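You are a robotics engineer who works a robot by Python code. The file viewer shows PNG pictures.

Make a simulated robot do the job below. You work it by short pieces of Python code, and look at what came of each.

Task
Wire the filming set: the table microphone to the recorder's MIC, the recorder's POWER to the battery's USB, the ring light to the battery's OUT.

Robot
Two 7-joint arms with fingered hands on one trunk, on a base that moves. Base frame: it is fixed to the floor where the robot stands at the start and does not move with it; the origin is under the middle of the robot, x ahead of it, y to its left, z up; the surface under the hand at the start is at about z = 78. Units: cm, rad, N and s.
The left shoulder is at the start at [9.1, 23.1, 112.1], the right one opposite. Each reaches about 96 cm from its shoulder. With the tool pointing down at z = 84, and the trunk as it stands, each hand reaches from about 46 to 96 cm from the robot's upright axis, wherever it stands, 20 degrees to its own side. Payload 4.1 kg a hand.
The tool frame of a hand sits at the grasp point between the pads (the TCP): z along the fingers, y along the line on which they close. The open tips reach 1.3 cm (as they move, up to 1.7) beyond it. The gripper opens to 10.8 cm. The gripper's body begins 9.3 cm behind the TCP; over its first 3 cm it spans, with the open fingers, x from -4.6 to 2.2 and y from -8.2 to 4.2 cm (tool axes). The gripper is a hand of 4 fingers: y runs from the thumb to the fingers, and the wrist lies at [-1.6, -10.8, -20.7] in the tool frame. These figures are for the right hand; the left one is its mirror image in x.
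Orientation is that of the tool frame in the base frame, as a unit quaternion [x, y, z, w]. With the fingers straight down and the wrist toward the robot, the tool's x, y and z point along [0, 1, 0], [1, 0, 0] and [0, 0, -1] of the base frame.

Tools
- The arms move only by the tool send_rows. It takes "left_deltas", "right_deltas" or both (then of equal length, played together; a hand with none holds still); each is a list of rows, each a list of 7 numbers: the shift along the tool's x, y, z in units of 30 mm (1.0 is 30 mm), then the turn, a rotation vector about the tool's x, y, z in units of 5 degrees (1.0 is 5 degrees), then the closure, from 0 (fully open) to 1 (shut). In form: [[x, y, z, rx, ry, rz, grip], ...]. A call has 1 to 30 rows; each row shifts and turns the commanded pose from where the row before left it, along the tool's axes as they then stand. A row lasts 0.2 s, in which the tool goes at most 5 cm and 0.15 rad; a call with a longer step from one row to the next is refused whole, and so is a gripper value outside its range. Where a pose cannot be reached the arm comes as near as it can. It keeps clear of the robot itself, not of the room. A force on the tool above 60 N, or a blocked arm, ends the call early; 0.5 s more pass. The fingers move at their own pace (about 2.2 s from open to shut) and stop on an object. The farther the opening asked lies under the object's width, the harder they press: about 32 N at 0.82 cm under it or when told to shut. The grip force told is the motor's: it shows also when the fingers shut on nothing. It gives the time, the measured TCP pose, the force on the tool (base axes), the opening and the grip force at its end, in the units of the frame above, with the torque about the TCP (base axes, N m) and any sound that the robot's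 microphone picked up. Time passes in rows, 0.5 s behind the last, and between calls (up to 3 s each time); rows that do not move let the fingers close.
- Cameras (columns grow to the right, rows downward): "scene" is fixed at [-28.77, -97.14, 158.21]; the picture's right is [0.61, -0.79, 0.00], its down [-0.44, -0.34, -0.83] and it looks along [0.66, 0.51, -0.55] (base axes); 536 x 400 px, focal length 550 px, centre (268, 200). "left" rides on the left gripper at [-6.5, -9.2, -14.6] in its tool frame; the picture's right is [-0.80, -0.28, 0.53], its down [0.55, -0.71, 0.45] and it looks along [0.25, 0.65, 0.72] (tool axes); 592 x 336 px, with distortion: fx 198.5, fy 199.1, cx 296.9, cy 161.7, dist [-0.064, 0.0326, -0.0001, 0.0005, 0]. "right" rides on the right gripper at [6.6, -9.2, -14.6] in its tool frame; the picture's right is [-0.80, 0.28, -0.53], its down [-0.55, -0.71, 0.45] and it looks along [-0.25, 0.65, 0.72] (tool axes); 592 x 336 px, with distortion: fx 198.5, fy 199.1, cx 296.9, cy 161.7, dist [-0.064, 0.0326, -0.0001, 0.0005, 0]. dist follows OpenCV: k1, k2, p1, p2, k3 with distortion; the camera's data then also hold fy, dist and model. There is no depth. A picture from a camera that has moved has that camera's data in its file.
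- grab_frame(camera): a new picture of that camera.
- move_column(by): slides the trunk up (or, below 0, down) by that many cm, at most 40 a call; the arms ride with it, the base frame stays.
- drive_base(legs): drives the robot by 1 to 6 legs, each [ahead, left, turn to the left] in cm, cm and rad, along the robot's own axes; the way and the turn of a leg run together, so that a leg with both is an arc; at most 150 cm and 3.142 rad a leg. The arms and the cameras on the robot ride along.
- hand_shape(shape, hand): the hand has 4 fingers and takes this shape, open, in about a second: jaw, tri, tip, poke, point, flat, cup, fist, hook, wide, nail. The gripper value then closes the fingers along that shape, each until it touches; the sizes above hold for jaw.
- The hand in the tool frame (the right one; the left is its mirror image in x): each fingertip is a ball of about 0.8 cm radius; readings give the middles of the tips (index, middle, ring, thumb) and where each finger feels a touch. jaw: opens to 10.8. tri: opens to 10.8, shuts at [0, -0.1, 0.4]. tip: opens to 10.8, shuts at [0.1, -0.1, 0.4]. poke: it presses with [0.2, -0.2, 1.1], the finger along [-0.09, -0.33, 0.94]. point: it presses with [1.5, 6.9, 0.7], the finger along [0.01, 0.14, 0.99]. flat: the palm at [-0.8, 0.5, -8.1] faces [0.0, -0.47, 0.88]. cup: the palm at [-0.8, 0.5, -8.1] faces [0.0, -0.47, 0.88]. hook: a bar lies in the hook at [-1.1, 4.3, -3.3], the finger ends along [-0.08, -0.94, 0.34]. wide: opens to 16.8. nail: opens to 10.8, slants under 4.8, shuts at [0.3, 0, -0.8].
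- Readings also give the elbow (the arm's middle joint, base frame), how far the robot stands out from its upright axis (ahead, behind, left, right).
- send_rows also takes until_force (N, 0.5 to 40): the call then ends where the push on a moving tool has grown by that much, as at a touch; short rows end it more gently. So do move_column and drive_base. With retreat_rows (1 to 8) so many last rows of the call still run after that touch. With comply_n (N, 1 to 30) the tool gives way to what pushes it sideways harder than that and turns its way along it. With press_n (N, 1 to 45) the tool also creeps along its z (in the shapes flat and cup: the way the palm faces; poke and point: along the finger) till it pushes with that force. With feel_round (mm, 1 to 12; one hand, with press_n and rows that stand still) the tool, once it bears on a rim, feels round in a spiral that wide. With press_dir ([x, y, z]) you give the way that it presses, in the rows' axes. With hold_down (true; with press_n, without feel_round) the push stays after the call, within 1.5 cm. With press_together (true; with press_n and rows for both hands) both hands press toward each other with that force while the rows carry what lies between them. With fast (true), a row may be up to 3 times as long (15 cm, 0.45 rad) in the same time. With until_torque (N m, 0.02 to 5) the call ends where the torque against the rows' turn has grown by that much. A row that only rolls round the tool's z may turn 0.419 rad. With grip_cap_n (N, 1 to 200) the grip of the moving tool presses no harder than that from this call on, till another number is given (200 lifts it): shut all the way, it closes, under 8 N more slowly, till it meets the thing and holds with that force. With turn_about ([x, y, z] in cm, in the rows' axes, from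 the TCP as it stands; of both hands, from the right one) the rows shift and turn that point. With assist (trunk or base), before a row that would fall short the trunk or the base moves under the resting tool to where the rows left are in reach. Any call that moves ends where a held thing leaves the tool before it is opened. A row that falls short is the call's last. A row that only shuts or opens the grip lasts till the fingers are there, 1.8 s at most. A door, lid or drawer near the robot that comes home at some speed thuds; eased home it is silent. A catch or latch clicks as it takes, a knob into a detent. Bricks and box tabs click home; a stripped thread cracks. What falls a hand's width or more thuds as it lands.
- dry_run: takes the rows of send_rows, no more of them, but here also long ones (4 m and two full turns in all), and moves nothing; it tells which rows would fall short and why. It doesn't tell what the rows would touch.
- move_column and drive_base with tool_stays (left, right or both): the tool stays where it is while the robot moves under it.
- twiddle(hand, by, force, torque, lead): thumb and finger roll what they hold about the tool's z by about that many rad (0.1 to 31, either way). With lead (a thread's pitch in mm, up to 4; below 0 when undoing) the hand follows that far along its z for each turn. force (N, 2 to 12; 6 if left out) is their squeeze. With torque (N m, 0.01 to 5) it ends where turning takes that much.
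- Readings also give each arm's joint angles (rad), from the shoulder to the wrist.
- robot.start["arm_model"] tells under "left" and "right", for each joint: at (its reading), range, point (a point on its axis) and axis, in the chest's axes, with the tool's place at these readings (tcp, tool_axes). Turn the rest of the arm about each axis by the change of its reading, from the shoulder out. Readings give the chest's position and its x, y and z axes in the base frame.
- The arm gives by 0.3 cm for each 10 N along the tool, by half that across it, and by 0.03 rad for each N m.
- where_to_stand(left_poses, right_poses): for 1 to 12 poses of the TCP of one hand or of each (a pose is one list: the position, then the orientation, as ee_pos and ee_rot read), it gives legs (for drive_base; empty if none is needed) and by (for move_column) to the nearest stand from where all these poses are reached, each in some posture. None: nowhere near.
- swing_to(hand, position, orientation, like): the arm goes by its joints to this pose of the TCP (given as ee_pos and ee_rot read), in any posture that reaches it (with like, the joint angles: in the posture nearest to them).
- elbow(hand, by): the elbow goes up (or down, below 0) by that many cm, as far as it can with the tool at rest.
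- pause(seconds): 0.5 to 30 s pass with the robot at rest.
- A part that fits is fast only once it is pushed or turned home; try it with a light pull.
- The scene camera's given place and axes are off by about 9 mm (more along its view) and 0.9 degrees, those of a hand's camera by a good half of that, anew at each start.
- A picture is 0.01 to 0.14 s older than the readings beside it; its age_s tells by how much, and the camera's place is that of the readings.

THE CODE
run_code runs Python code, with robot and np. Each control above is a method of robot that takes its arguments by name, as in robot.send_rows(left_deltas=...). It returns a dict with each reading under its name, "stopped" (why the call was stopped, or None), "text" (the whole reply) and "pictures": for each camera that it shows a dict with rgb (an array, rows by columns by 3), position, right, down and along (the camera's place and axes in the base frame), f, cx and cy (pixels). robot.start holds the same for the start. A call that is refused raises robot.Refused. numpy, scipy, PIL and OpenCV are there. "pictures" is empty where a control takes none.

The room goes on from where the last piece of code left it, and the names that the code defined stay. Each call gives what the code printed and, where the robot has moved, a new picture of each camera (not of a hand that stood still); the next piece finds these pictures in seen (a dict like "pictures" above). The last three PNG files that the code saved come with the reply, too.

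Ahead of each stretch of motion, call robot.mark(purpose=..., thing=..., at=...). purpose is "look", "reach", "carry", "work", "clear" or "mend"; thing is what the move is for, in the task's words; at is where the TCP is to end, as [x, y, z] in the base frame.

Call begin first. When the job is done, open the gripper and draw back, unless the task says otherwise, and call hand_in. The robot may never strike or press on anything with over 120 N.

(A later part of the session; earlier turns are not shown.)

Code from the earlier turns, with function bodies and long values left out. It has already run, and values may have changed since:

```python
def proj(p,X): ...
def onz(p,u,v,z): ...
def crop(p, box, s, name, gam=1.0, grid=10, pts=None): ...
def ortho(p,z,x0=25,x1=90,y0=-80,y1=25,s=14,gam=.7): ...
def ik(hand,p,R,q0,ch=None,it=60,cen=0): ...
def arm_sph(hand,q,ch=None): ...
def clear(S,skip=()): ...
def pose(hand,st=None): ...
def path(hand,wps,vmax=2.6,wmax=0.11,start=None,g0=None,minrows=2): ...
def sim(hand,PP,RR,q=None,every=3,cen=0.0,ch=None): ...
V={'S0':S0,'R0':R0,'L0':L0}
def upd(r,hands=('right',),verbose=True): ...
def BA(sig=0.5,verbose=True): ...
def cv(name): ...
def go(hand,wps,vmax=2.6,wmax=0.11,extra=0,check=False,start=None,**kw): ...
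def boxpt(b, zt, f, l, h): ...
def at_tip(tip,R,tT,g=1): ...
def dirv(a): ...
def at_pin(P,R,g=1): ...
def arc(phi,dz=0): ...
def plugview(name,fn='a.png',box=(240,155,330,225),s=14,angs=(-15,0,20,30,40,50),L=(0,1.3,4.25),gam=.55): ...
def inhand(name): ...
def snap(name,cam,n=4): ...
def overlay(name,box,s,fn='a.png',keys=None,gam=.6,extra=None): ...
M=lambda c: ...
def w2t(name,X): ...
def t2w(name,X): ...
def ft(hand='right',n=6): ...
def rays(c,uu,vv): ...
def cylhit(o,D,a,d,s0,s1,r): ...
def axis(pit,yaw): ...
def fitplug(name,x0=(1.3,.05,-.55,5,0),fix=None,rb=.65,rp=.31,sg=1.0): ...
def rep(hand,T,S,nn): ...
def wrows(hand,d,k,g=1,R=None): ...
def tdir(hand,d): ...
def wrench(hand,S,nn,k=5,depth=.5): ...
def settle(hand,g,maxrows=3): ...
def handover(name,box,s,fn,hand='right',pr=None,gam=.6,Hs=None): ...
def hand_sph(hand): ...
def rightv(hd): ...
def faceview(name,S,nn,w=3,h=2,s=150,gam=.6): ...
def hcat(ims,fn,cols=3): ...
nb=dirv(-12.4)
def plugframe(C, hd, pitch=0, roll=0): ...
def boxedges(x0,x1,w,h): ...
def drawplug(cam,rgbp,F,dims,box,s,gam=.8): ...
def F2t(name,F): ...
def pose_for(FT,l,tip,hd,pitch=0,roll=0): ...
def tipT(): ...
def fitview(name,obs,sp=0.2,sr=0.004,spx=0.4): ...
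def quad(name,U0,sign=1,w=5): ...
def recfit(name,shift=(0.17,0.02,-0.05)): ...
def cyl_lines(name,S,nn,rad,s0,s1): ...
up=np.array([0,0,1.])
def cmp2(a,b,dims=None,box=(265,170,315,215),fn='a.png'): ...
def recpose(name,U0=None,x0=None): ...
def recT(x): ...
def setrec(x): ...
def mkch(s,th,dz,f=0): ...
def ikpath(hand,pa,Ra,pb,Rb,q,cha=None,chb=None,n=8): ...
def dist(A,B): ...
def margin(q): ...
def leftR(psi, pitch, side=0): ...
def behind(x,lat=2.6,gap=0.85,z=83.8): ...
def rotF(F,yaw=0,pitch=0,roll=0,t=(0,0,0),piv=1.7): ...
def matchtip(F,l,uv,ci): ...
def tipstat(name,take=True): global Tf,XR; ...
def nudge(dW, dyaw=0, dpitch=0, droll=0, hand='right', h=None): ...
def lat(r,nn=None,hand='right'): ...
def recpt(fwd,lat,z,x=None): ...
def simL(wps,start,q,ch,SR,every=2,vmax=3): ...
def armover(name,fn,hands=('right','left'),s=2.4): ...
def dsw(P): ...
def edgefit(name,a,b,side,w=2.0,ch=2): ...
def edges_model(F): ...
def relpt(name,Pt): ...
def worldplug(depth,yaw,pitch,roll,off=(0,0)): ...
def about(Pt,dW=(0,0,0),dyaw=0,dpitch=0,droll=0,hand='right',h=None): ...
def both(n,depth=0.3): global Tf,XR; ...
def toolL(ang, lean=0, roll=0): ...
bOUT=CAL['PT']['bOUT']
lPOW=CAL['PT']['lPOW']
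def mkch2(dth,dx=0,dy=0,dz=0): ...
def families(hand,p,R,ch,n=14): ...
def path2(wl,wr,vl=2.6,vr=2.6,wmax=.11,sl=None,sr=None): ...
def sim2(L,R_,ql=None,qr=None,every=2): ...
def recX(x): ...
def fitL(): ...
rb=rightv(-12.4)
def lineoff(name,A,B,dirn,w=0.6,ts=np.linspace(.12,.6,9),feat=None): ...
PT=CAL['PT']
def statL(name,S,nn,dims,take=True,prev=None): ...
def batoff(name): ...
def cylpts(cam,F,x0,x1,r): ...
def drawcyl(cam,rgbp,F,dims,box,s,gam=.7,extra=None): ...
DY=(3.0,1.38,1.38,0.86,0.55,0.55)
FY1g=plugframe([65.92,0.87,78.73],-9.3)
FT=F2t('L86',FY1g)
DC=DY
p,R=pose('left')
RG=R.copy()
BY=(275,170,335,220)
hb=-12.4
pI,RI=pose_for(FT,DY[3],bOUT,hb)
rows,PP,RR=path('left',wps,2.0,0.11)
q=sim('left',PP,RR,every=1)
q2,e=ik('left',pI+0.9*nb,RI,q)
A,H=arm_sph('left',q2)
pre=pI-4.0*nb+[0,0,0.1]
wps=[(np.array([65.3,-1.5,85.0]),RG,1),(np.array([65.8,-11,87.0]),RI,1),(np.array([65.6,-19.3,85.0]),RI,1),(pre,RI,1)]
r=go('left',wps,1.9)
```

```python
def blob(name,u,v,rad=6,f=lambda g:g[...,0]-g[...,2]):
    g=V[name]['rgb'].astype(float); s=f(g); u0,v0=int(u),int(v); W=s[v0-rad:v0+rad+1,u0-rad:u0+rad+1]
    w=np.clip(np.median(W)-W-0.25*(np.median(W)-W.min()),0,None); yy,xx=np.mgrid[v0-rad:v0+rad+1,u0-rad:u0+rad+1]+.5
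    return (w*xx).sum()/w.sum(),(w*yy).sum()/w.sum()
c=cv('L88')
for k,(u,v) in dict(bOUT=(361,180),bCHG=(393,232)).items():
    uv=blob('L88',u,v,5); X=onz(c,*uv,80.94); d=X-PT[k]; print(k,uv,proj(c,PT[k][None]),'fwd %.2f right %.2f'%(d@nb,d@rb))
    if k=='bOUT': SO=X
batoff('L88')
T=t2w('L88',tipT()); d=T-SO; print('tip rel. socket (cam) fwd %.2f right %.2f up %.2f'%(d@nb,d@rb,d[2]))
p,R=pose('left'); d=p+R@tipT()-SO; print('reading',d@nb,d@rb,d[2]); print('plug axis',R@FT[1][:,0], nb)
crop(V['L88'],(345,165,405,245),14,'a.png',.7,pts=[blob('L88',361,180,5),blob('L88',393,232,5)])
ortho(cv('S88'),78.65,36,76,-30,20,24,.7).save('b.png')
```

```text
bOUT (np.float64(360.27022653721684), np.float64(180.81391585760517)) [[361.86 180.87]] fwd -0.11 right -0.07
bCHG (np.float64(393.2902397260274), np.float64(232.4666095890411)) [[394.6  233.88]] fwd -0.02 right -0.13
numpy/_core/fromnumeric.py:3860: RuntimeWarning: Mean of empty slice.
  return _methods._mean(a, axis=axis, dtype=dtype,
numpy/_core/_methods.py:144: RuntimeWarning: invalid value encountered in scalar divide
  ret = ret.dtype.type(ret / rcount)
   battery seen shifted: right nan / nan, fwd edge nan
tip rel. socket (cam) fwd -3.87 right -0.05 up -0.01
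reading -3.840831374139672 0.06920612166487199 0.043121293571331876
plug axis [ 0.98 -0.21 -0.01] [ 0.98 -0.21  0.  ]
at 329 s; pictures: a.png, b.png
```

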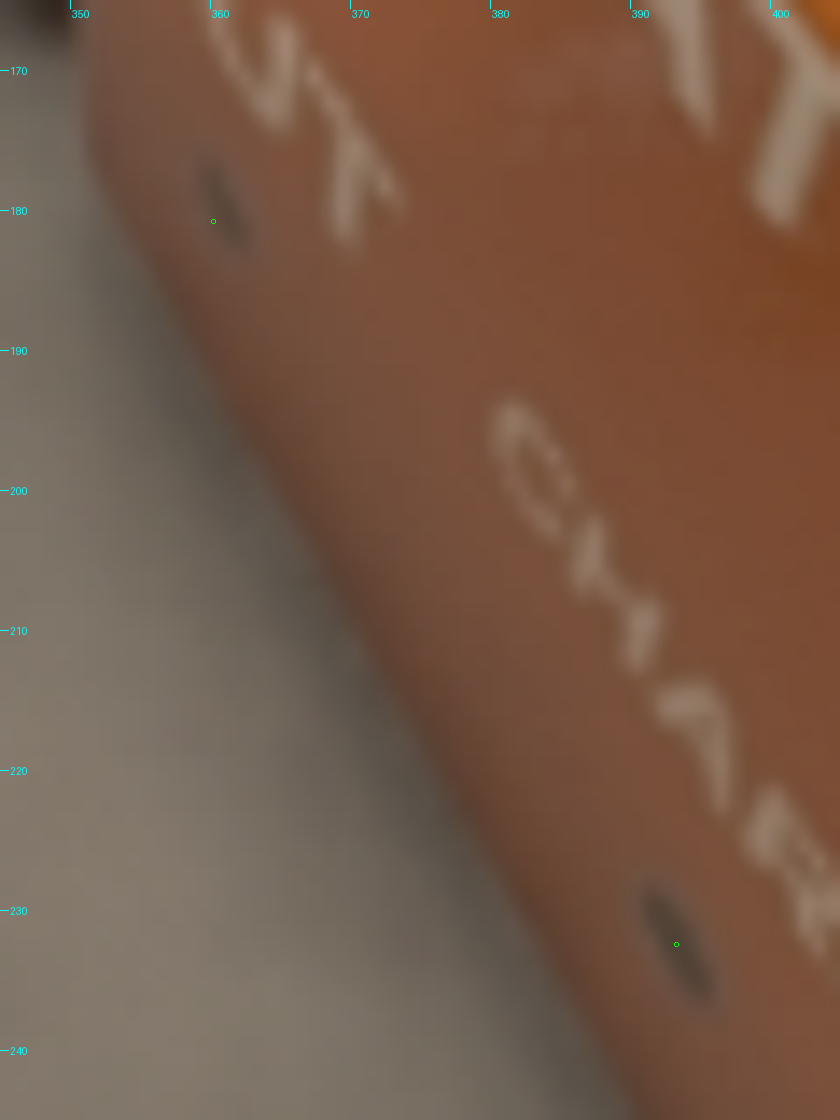

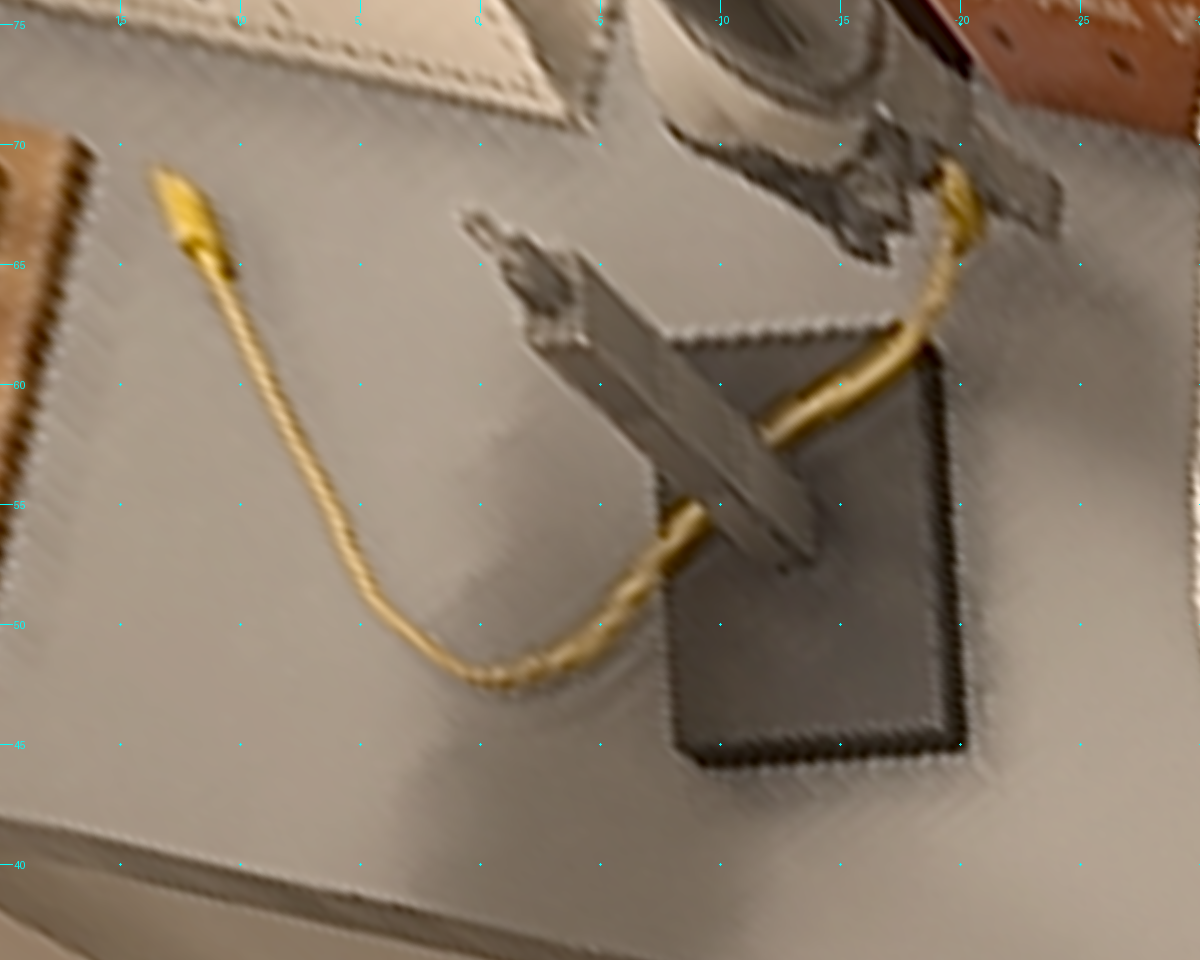

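```python
SO=onz(cv('L88'),361.0,179.9,80.94); d=t2w('L88',tipT())-SO; print(SO,d@nb,d@rb,d[2])
def statY(name,S,nn,take=True,prev=None,box=(285,165,345,220)):
    if take: snap(name,'left',8)
    d=t2w(name,tipT())-S; l=np.array([nn[1],-nn[0],0]); p,R=pose('left'); d2=p+R@tipT()-S
    print(name,'tip(cam) fwd %.2f right %.2f up %.2f | (reading) %.2f %.2f %.2f'%(d@nn,d@l,d[2],d2@nn,d2@l,d2[2]))
    ims=[]
    for n in (prev or name,name):
        th=np.linspace(0,2*np.pi,25); ring=[w2t(n,S+0.35*(np.cos(t)*l+np.sin(t)*up)) for t in th]
        ims.append(drawcyl(inhand(n),V[n],FT,DC,box,11,extra=[ring]))
    hcat(ims,'a.png',2)
p,R=pose('left')
r=go('left',[(p+(-d@nb-0.5)*nb-(d@rb)*rb,R,1)],1.2)
statY('L89',SO,nb,prev='L88')
crop(V['L89'],(290,165,380,255),11,'b.png',.7,pts=proj(cv('L89'),np.array([SO,PT['bCHG']])))
```

```text
[ 71.53 -23.77  80.94] -3.965443318832091 0.006330406990447542 -0.012977506096234492
t 330.2 stopped: None
left pos [ 68.77 -23.15  80.34] head 168.0 x [-0.91  0.19 -0.36] z [ 0.35 -0.06 -0.93] F [0.5, -1.0, 0.6] T [0.01, 0.02, -0.04] w 1.03 ff 9.7
   q [ 1.31  0.71 -1.9   1.33 -1.93  1.49  0.08] ('ring', 7.4) ('bat', 2.3) elbow [60.11, -8.43, 122.55] tips [-0.33, 1.15, -0.83] [-0.11, -1.27, -0.94]
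   | left_touch: [[-0.19, 0.66, -0.75], -, -, [-0.08, -0.68, -0.79]]
   | left joints allow a turn about the tool's z of: [1.745, -3.142]
L89 tip(cam) fwd -0.57 right -0.01 up 0.09 | (reading) -0.63 0.11 0.11
at 330 s; pictures: scene, left, a.png, b.png
```

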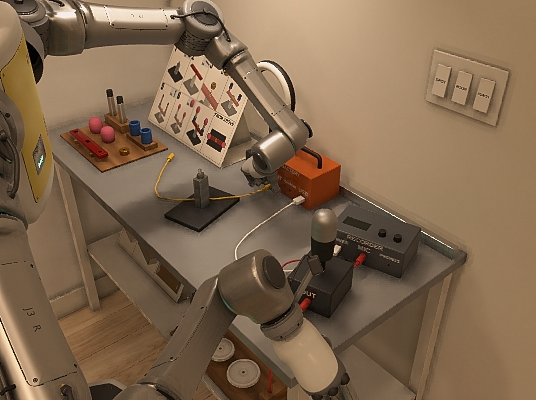

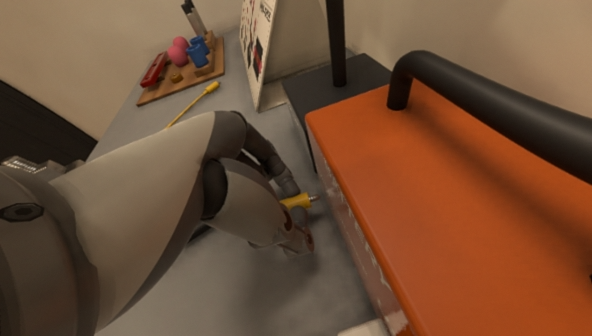

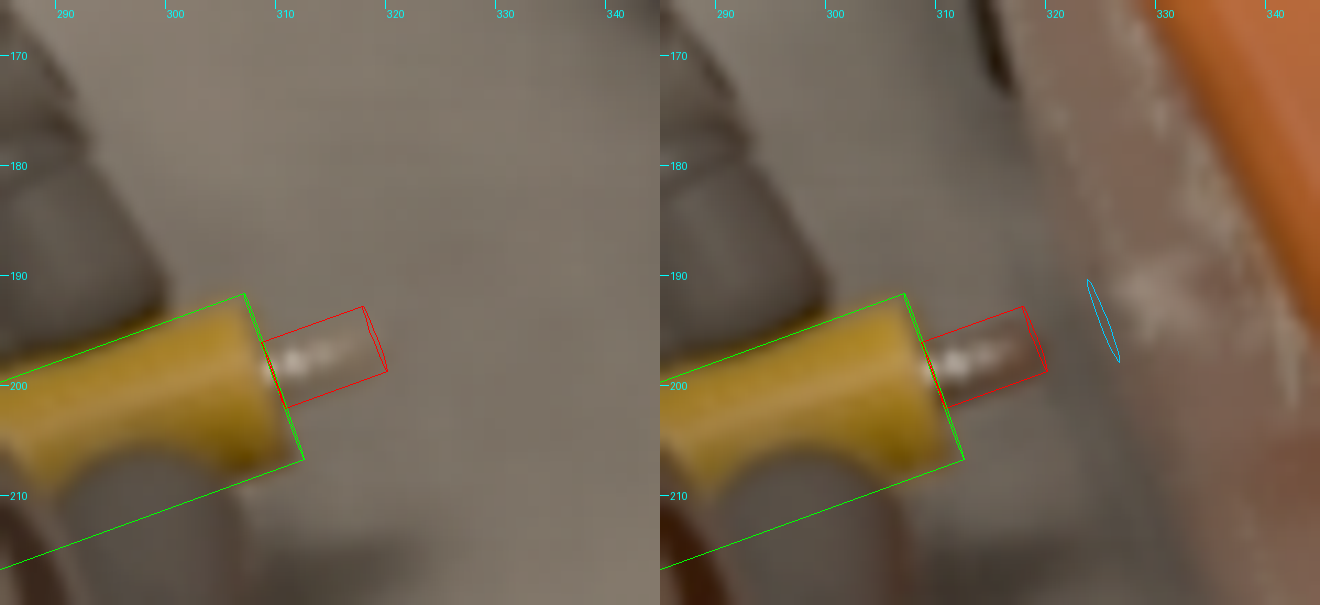

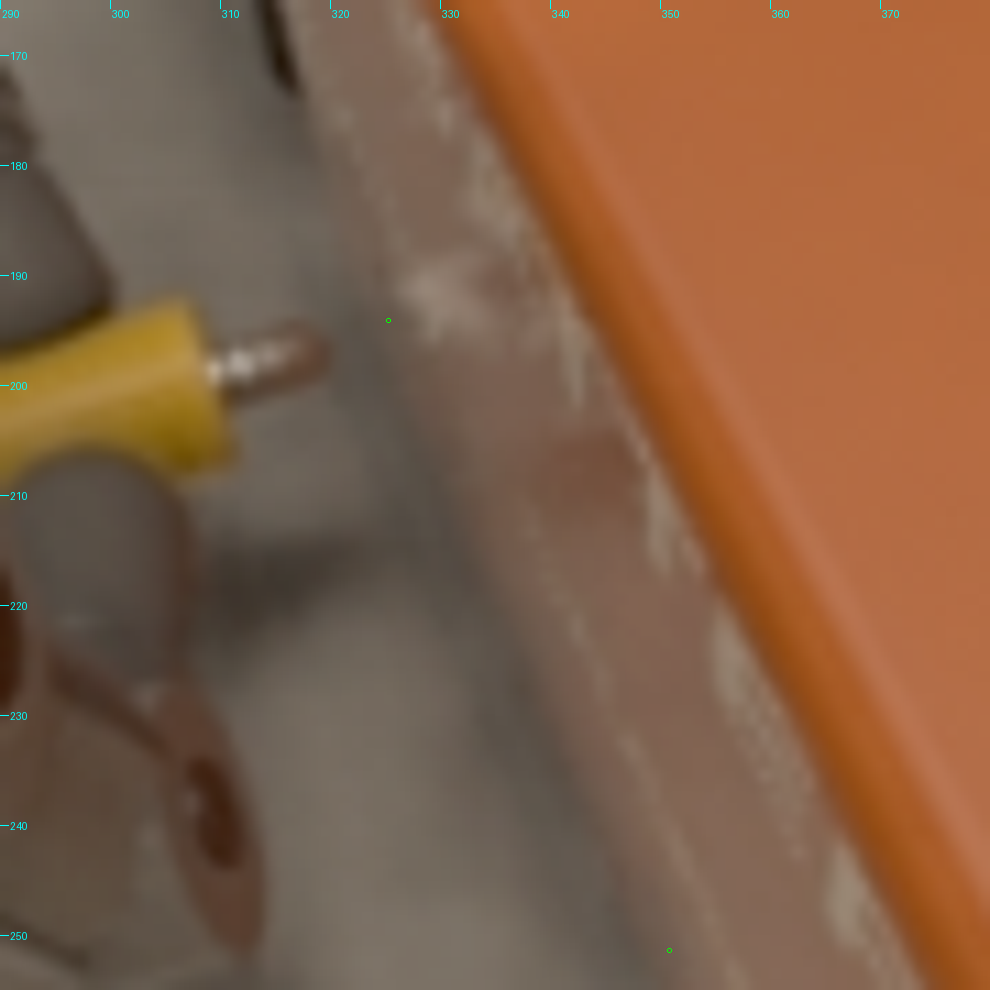

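```python
robot.mark(purpose='work',thing="ring light's lead into the battery's OUT",at=list(map(float,pI+0.86*nb)))
r=robot.send_rows(left_deltas=wrows('left',0.3*nb+np.array([0,0,-.05]),1)+[[0,0,0,0,0,0,1]]*8,press_n=2.5,press_dir=tdir('left',nb),grip_cap_n=24); upd(r,('left',)); lat(r,nb,'left')
statY('L90',SO,nb,prev='L89')
```

```text
t 332.5 stopped: None
left pos [ 69.63 -23.26  80.18] head 168.0 x [-0.91  0.19 -0.36] z [ 0.35 -0.06 -0.93] F [-2.4, 2.3, 0.3] T [-0.01, -0.02, 0.0] w 0.97 ff 24.1
   q [ 1.31  0.71 -1.9   1.31 -1.93  1.48  0.05] ('ring', 6.9) ('bat', 1.5) elbow [59.9, -8.39, 122.38] tips [-0.4, 1.19, -0.81] [-0.18, -1.09, -1.0]
   | left_mean force: [-0.87, 0.75, 0.0]
   | left_touch: [[-0.36, 0.67, -0.74], -, -, [-0.26, -0.6, -1.0]]
   | right_mean force: [0.03, 0.01, -0.01]
   | left joints allow a turn about the tool's z of: [1.745, -3.142]
   mean F fwd -1.0 right -0.5 up 0.0
L90 tip(cam) fwd 0.32 right -0.10 up -0.08 | (reading) 0.24 0.03 -0.05
at 333 s; pictures: scene, left, a.png
```

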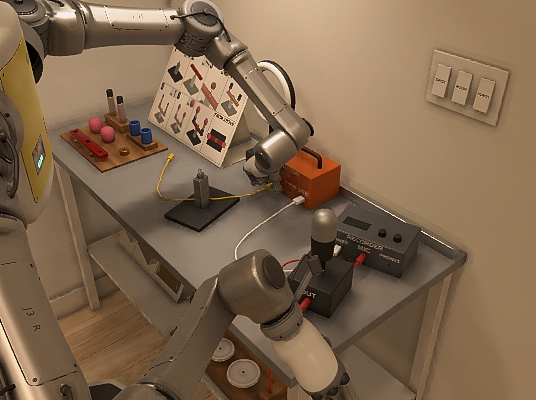

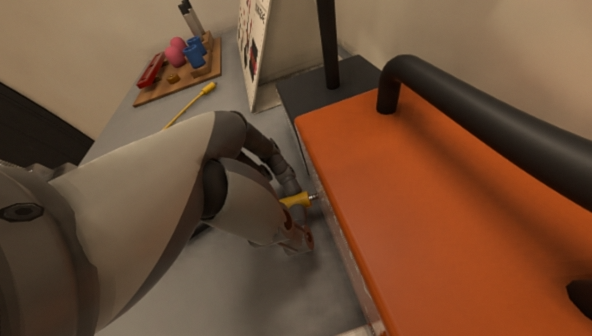

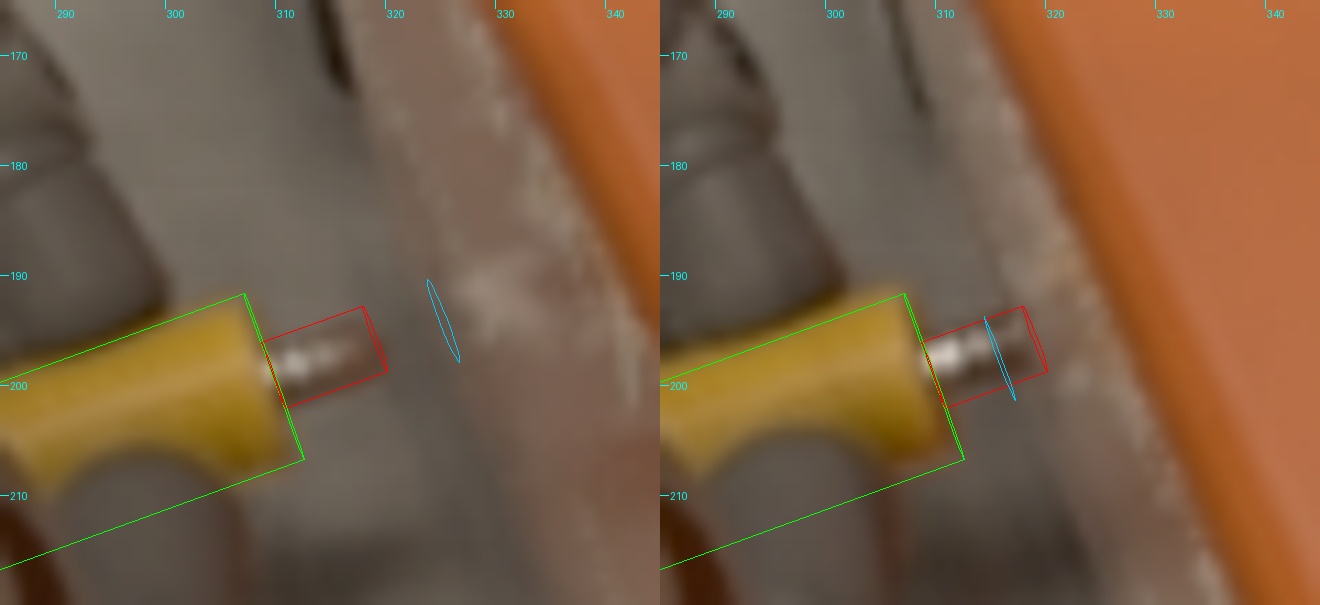

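```python
F,T=ft('left',3); print('fwd %.2f right %.2f up %.2f'%(F@nb,F@rb,F[2]))
crop(V['L90'],(295,175,340,215),22,'b.png',.7,pts=proj(cv('L90'),np.array([SO])))
```

```text
F [-2.08  2.05  0.14] T(Ncm) [-3.33 -3.33  2.67] touch [[[-0.28, 0.8, -0.66], None, None, [-0.13, -0.59, -0.89]], [[-0.23, 0.7, -0.67], None, None, [-0.16, -0.6, -0.88]]]
fwd -2.47 right -1.55 up 0.14
at 334 s; pictures: scene, b.png
```

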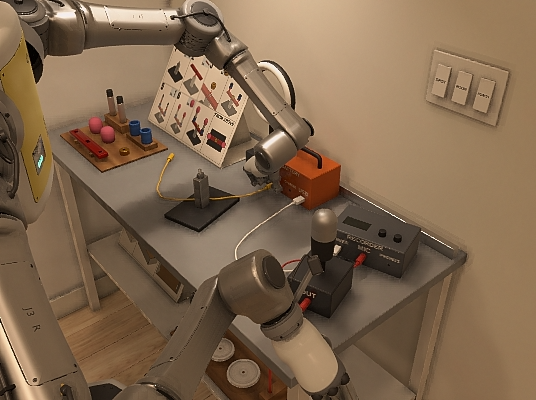

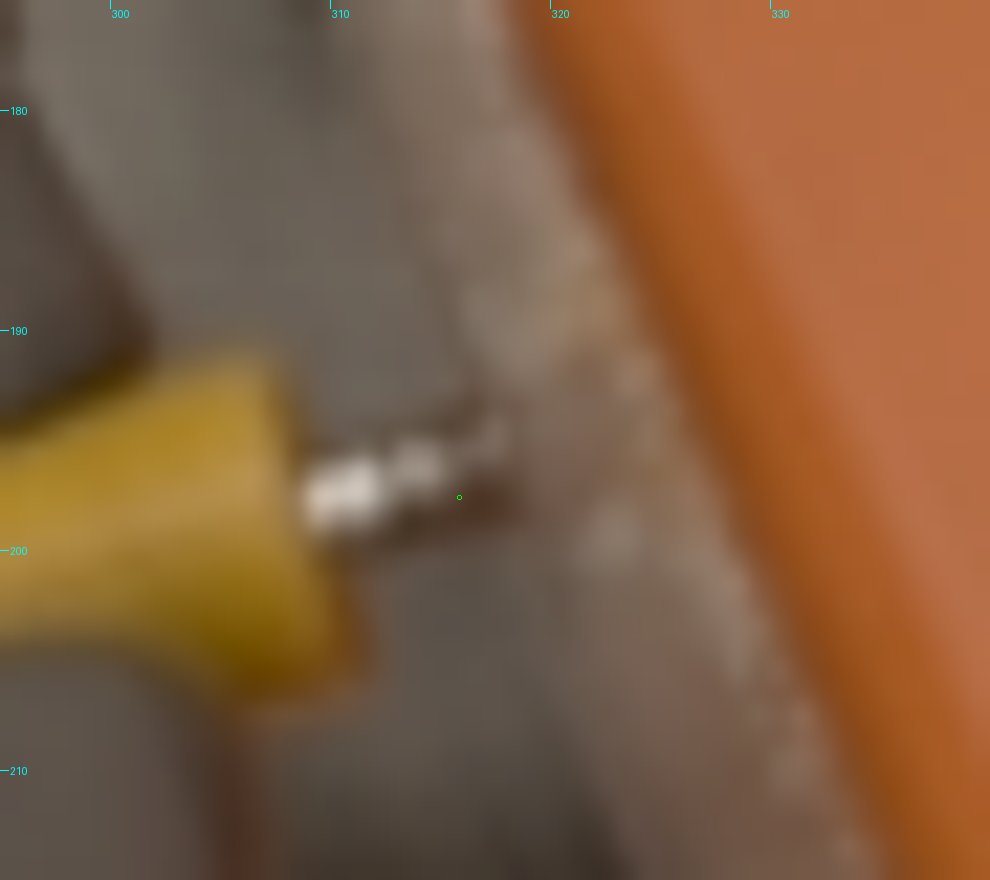

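```python
r=robot.send_rows(left_deltas=wrows('left',-0.12*rb,2)+[[0,0,0,0,0,0,1]]*5,press_n=5,press_dir=tdir('left',nb)); upd(r,('left',)); lat(r,nb,'left')
statY('L91',SO,nb,prev='L90')
```

```text
t 335.9 stopped: None
left pos [ 69.65 -23.3   80.15] head 167.9 x [-0.91  0.2  -0.36] z [ 0.35 -0.06 -0.93] F [-4.6, -0.3, 0.4] T [-0.03, -0.08, -0.03] w 0.94 ff 24.2
   q [ 1.31  0.71 -1.9   1.3  -1.93  1.48  0.05] ('ring', 6.9) ('bat', 1.3) elbow [60.27, -8.38, 122.44] tips [-0.26, 1.13, -0.82] [-0.2, -1.25, -0.93]
   | left_mean force: [-3.53, 0.36, 0.4]
   | left_touch: [[-0.17, 0.73, -0.81], -, -, [-0.19, -0.64, -0.89]]
   | right_mean force: [0.33, -0.19, -0.16]
   | left joints allow a turn about the tool's z of: [1.745, -3.142]
   mean F fwd -3.5 right 0.4 up 0.4
L91 tip(cam) fwd 0.36 right -0.12 up 0.04 | (reading) 0.26 0.07 -0.08
at 336 s; pictures: scene, a.png
```

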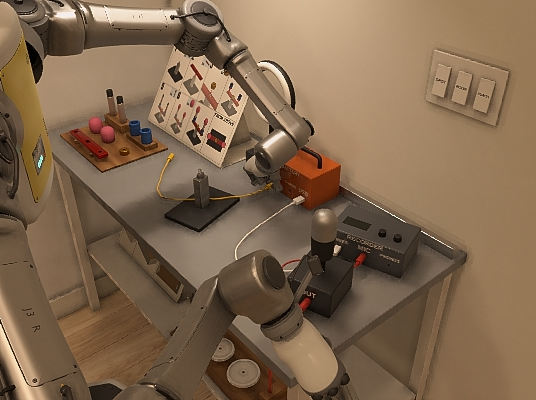

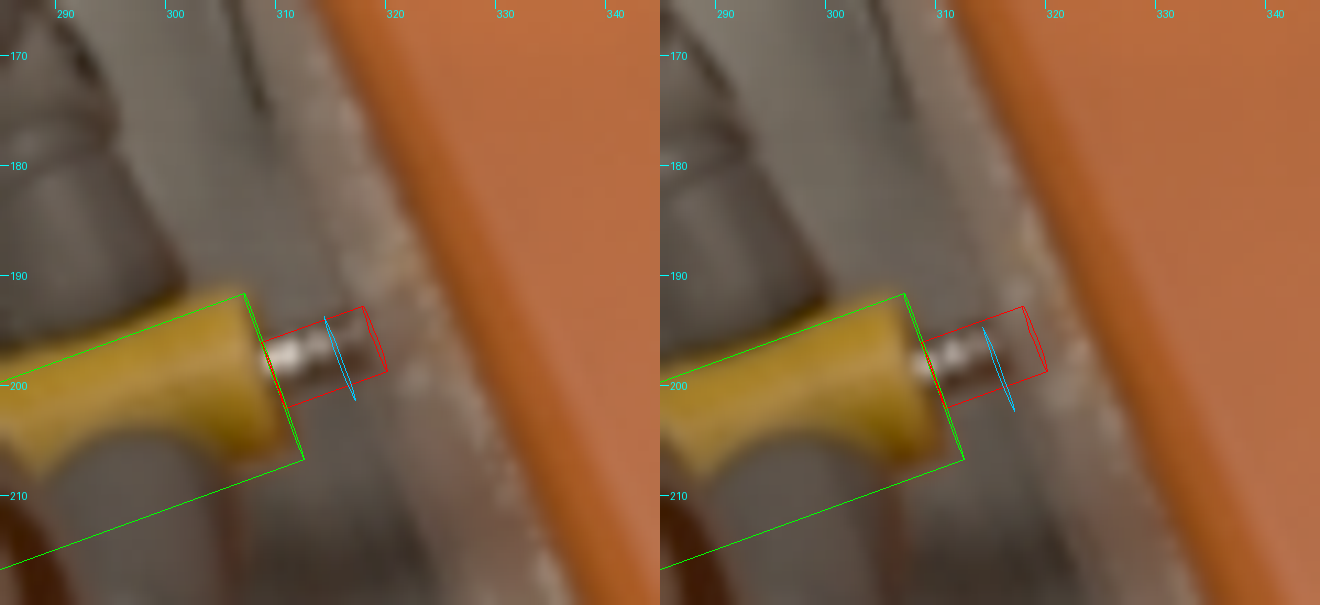

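```python
r=robot.send_rows(left_deltas=[[0,0,0,0,0,0,1]]*8,press_n=12,press_dir=tdir('left',nb)); upd(r,('left',)); lat(r,nb,'left')
statY('L92',SO,nb,prev='L91')
```

```text
t 338.0 stopped: None
left pos [ 70.08 -23.39  80.26] head 168.0 x [-0.91  0.19 -0.36] z [ 0.35 -0.06 -0.93] F [-10.4, 2.4, 0.9] T [0.01, -0.04, 0.0] w 1.0 ff 24.7
   q [ 1.31  0.71 -1.9   1.29 -1.93  1.48  0.04] ('ring', 6.6) ('bat', 0.8) elbow [60.05, -8.33, 122.33] tips [-0.26, 1.13, -0.82] [-0.2, -1.25, -0.93]
   | left_mean force: [-8.45, 1.79, 0.49]
   | left_touch: [[-0.17, 0.7, -0.79], -, -, [-0.16, -0.68, -1.02]]
   | right_mean force: [0.03, 0.01, -0.07]
   | left joints allow a turn about the tool's z of: [1.745, -3.142]
   mean F fwd -8.6 right 0.1 up 0.5
L92 tip(cam) fwd 0.83 right -0.13 up 0.03 | (reading) 0.70 0.06 0.03
at 338 s; pictures: scene, left, a.png
```

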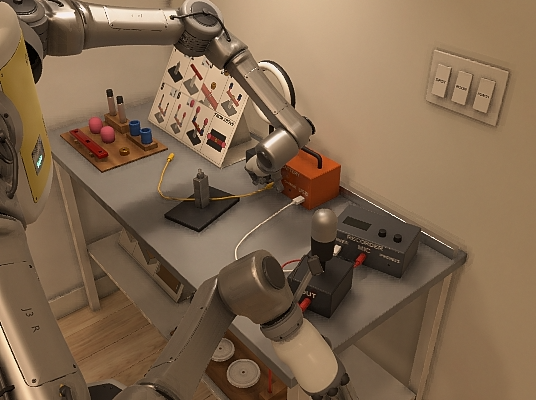

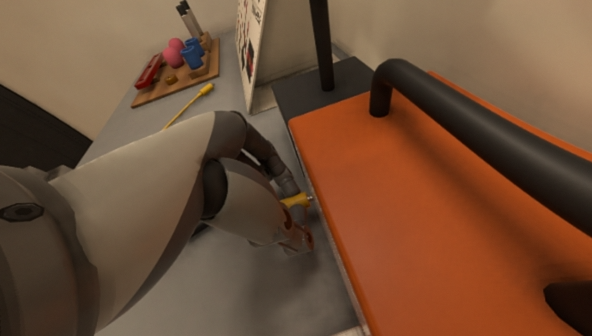

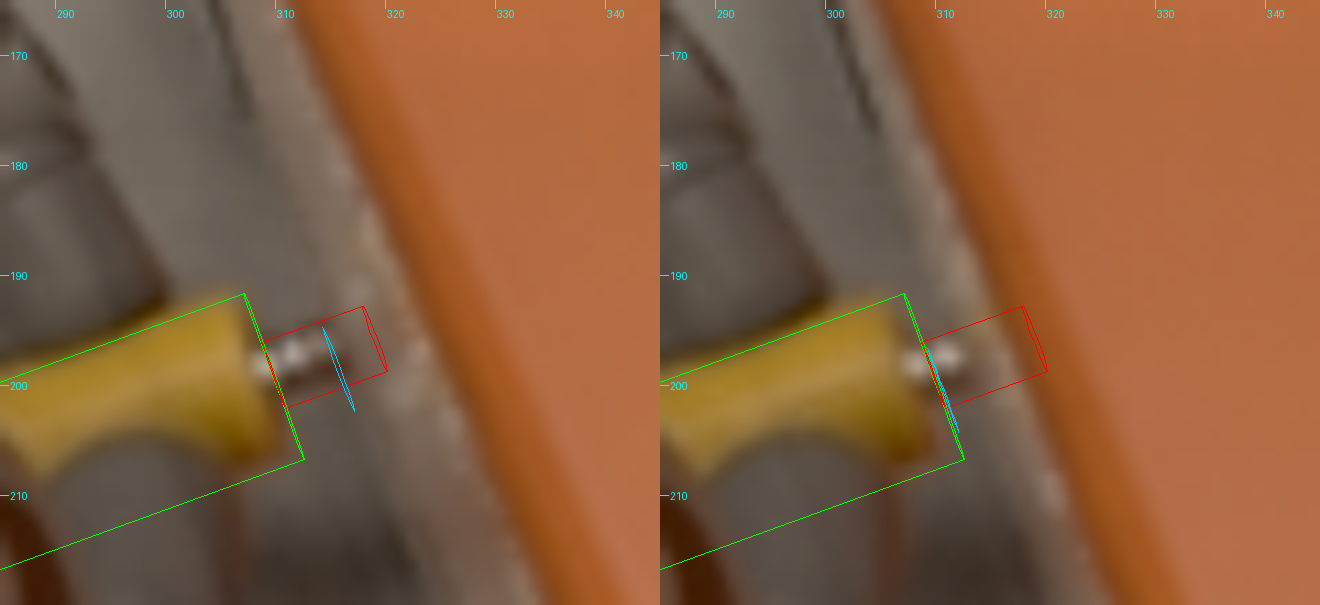

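```python
r=robot.send_rows(left_deltas=[[0,0,0,0,0,0,1]]*8,press_n=15,press_dir=tdir('left',nb)); upd(r,('left',)); lat(r,nb,'left')
statY('L93',SO,nb,prev='L92')
```

```text
t 340.1 stopped: None
left pos [ 70.7  -23.31  80.19] head 167.9 x [-0.91  0.2  -0.36] z [ 0.35 -0.06 -0.93] F [-10.1, 4.0, 0.8] T [-0.04, -0.02, 0.0] w 0.99 ff 23.1
   q [ 1.31  0.71 -1.89  1.27 -1.93  1.47  0.02] ('ring', 6.2) ('bat', 0.2) elbow [60.05, -8.33, 122.33] tips [-0.45, 1.06, -0.69] [-0.2, -1.25, -0.93]
   | left_mean force: [-9.95, 4.28, 1.03]
   | left_touch: [[-0.42, 0.66, -0.79], -, -, [-0.26, -0.55, -0.87]]
   | right_mean force: [0.05, -0.1, -0.01]
   | left joints allow a turn about the tool's z of: [1.745, -3.142]
   | heard: snap
   mean F fwd -10.6 right -2.0 up 1.0
L93 tip(cam) fwd 1.38 right -0.25 up 0.01 | (reading) 1.29 -0.15 -0.04
at 340 s; pictures: scene, left, a.png
```

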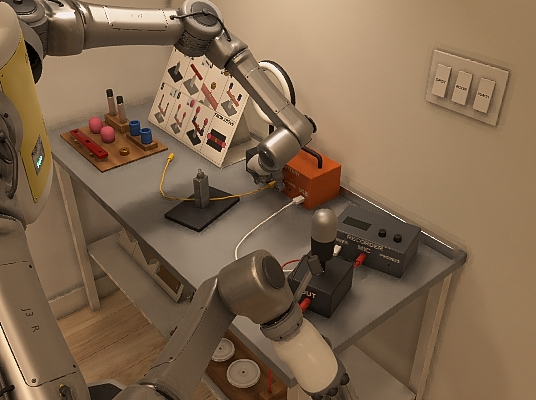

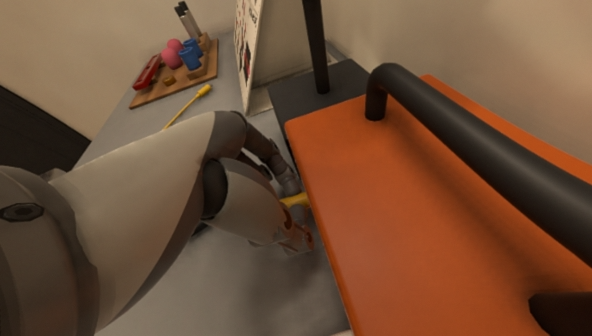

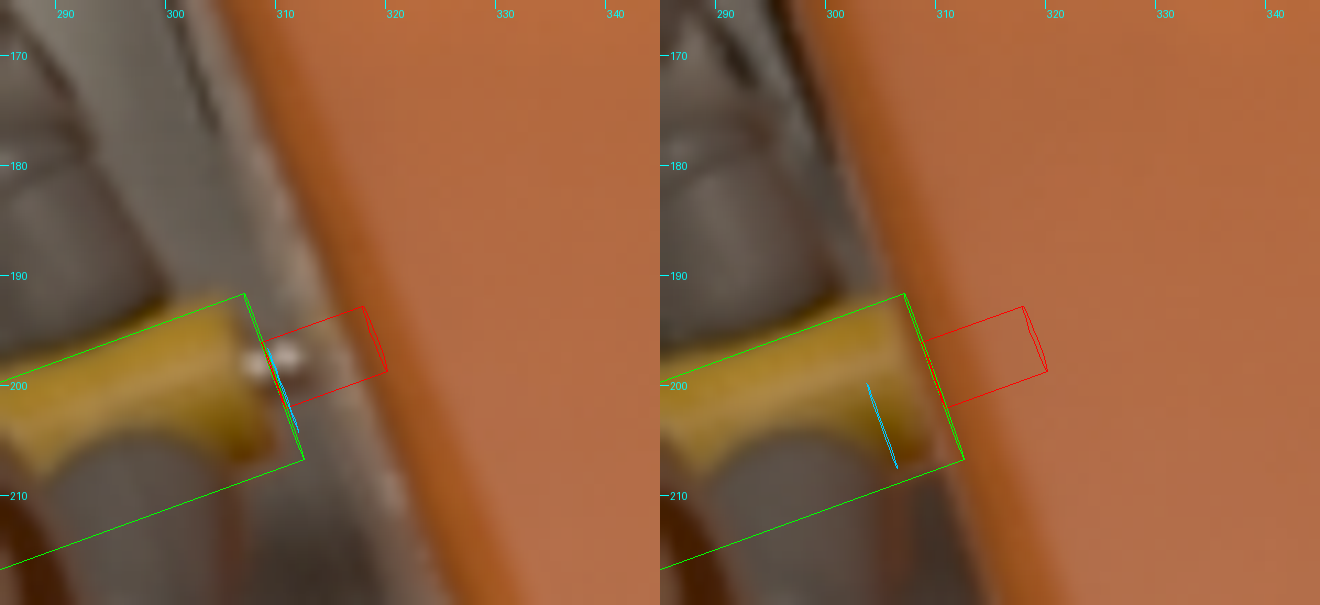

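```python
r=robot.send_rows(left_deltas=wrows('left',-0.08*rb-0.15*nb,1)+[[0,0,0,0,0,0,1]]*9,press_n=3,press_dir=tdir('left',-nb)); upd(r,('left',)); lat(r,nb,'left')
statY('L94',SO,nb,prev='L93')
```

```text
t 342.6 stopped: None
left pos [ 70.62 -23.35  80.19] head 168.0 x [-0.91  0.19 -0.36] z [ 0.35 -0.06 -0.93] F [2.0, -1.4, 1.6] T [0.02, 0.02, 0.05] w 0.94 ff 24.0
   q [ 1.31  0.71 -1.89  1.28 -1.93  1.47  0.03] ('ring', 6.3) ('bat', 0.6) elbow [59.89, -8.6, 122.27] tips [-0.45, 1.06, -0.69] [-0.2, -1.25, -0.93]
   | left_mean force: [4.11, -1.25, 1.5]
   | left_touch: [[-0.37, 0.68, -0.84], -, -, [-0.2, -0.69, -0.96]]
   | right_mean force: [0.03, -0.02, 0.05]
   | left joints allow a turn about the tool's z of: [1.745, -3.142]
   mean F fwd 4.3 right 0.3 up 1.5
L94 tip(cam) fwd 1.23 right -0.21 up 0.12 | (reading) 1.22 -0.10 -0.04
at 343 s; pictures: scene, a.png
```

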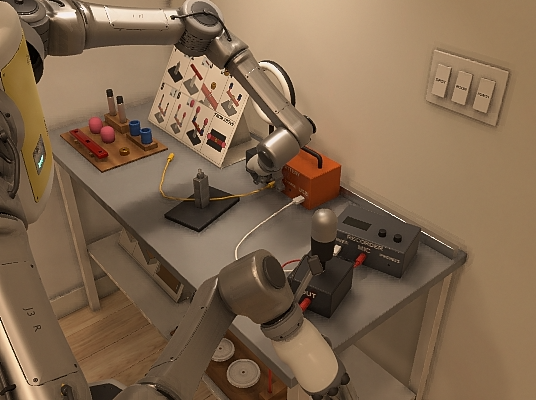

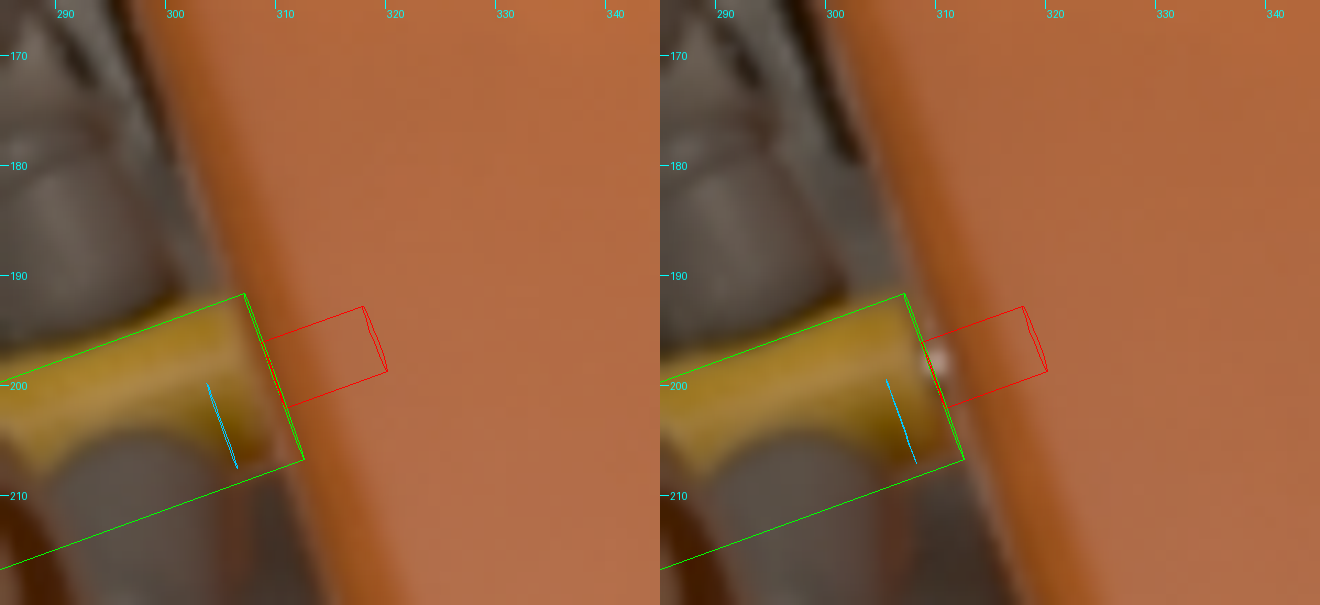

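```python
r=robot.send_rows(left_deltas=wrows('left',0.1*nb,1)+[[0,0,0,0,0,0,1]]*6,press_n=8,press_dir=tdir('left',nb)); upd(r,('left',)); lat(r,nb,'left')
statY('L95',SO,nb,prev='L94')
snap('S95','scene',8)
ortho(cv('S95'),78.73,56,76,2,22,45,.7).save('b.png')
ortho(cv('L95'),78.73,56,76,2,22,45,.7).save('c.png')
```

```text
t 344.4 stopped: None
left pos [ 70.61 -23.48  80.26] head 168.0 x [-0.91  0.19 -0.35] z [ 0.35 -0.06 -0.93] F [-7.5, 2.8, 2.6] T [0.01, -0.02, 0.03] w 0.96 ff 23.8
   q [ 1.31  0.71 -1.89  1.27 -1.93  1.47  0.02] ('ring', 6.1) ('bat', 0.3) elbow [60.26, -8.58, 122.46] tips [-0.45, 1.06, -0.69] [-0.2, -1.25, -0.93]
   | left_mean force: [-8.12, 2.09, 1.7]
   | left_touch: [[-0.39, 0.71, -0.76], -, -, [-0.19, -0.56, -0.91]]
   | right_mean force: [-0.04, -0.06, 0.02]
   | left joints allow a turn about the tool's z of: [1.745, -3.142]
   mean F fwd -8.4 right -0.3 up 1.7
L95 tip(cam) fwd 1.30 right -0.01 up -0.03 | (reading) 1.24 0.03 0.03
at 344 s; pictures: scene, a.png, b.png, c.png
```

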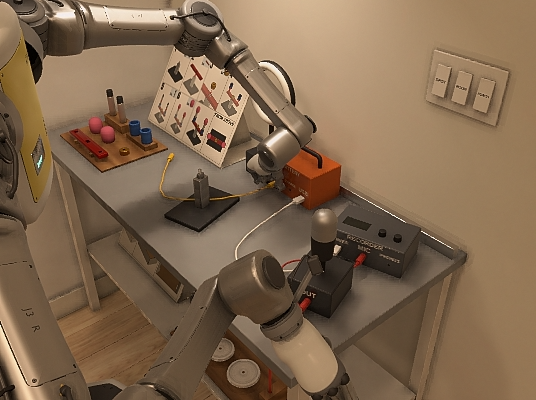

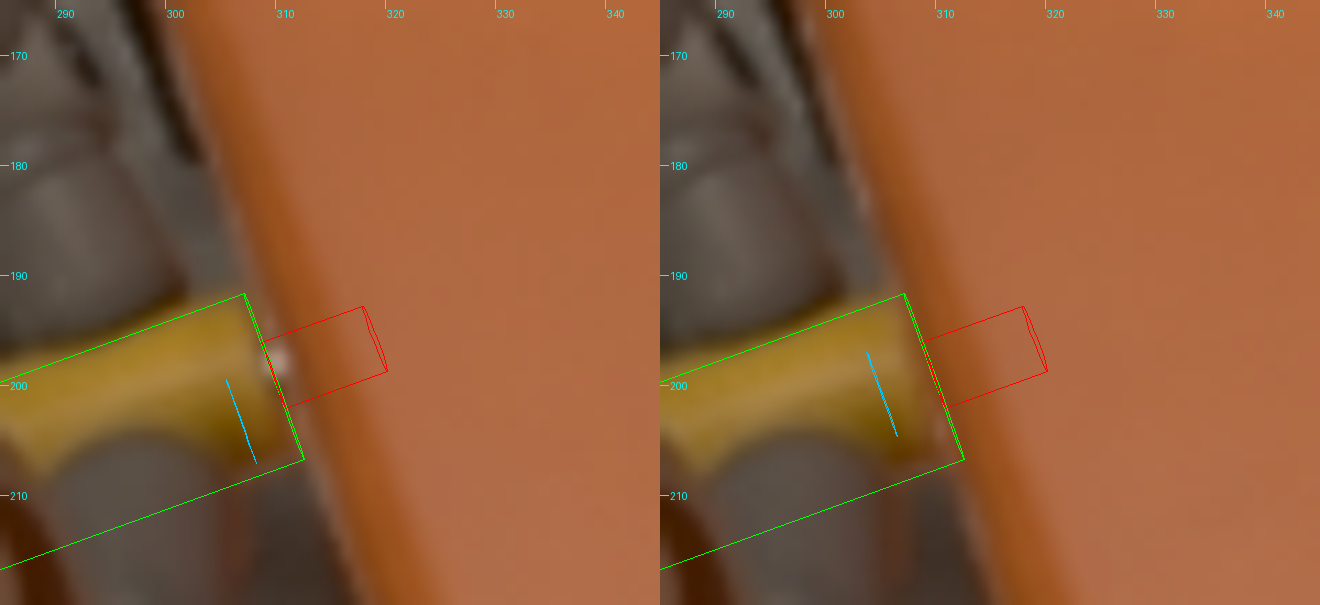

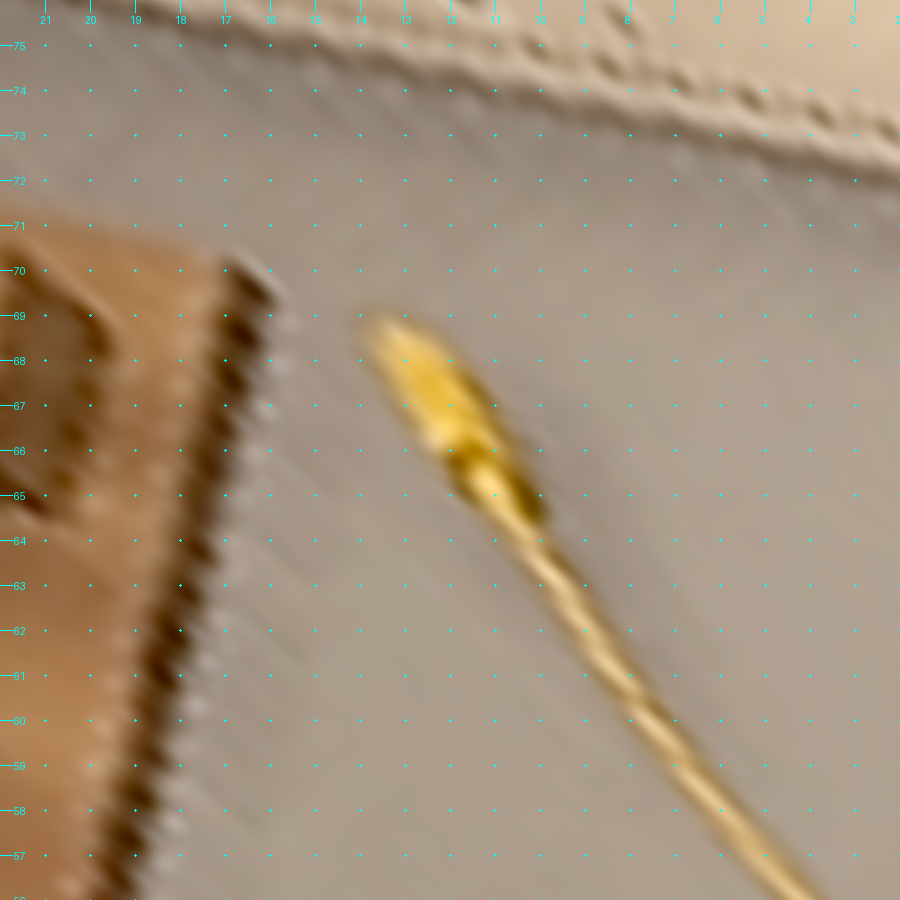

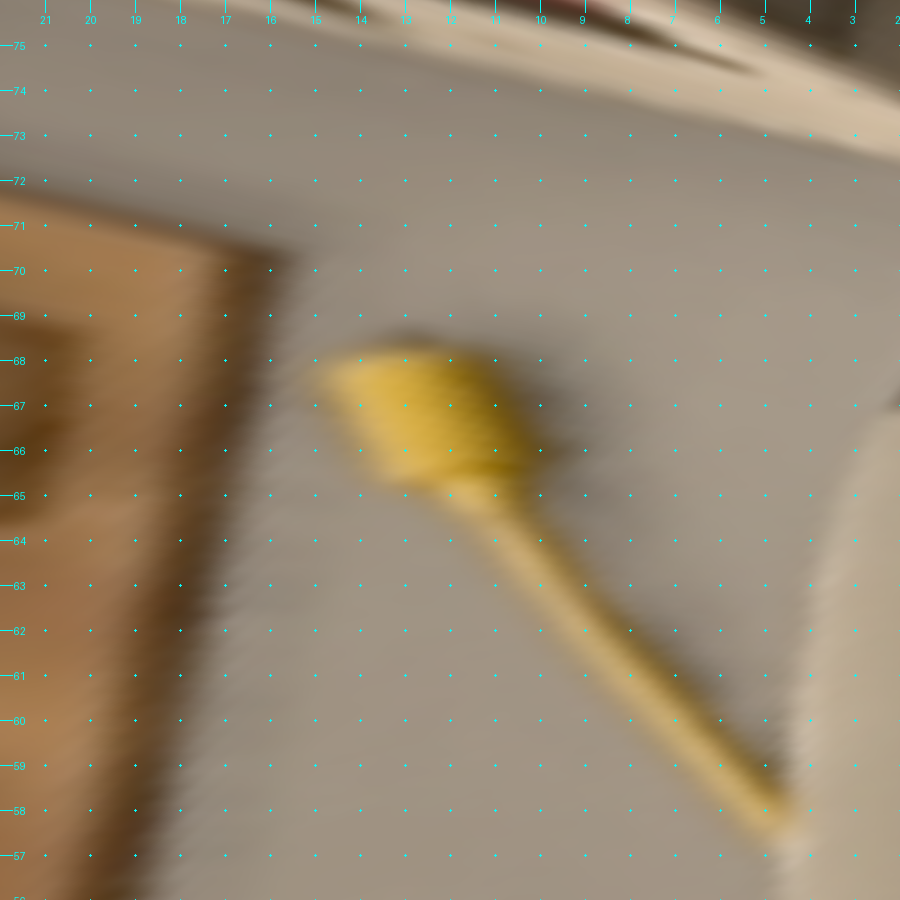

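```python
crop(V['L85'],(150,0,310,160),7,'a.png',.7)
crop(V['S95'],(55,80,185,180),9,'b.png',.7)
crop(V['L95'],(120,0,260,130),8,'c.png',.7)
```

```text
at 344 s; pictures: a.png, b.png, c.png
```

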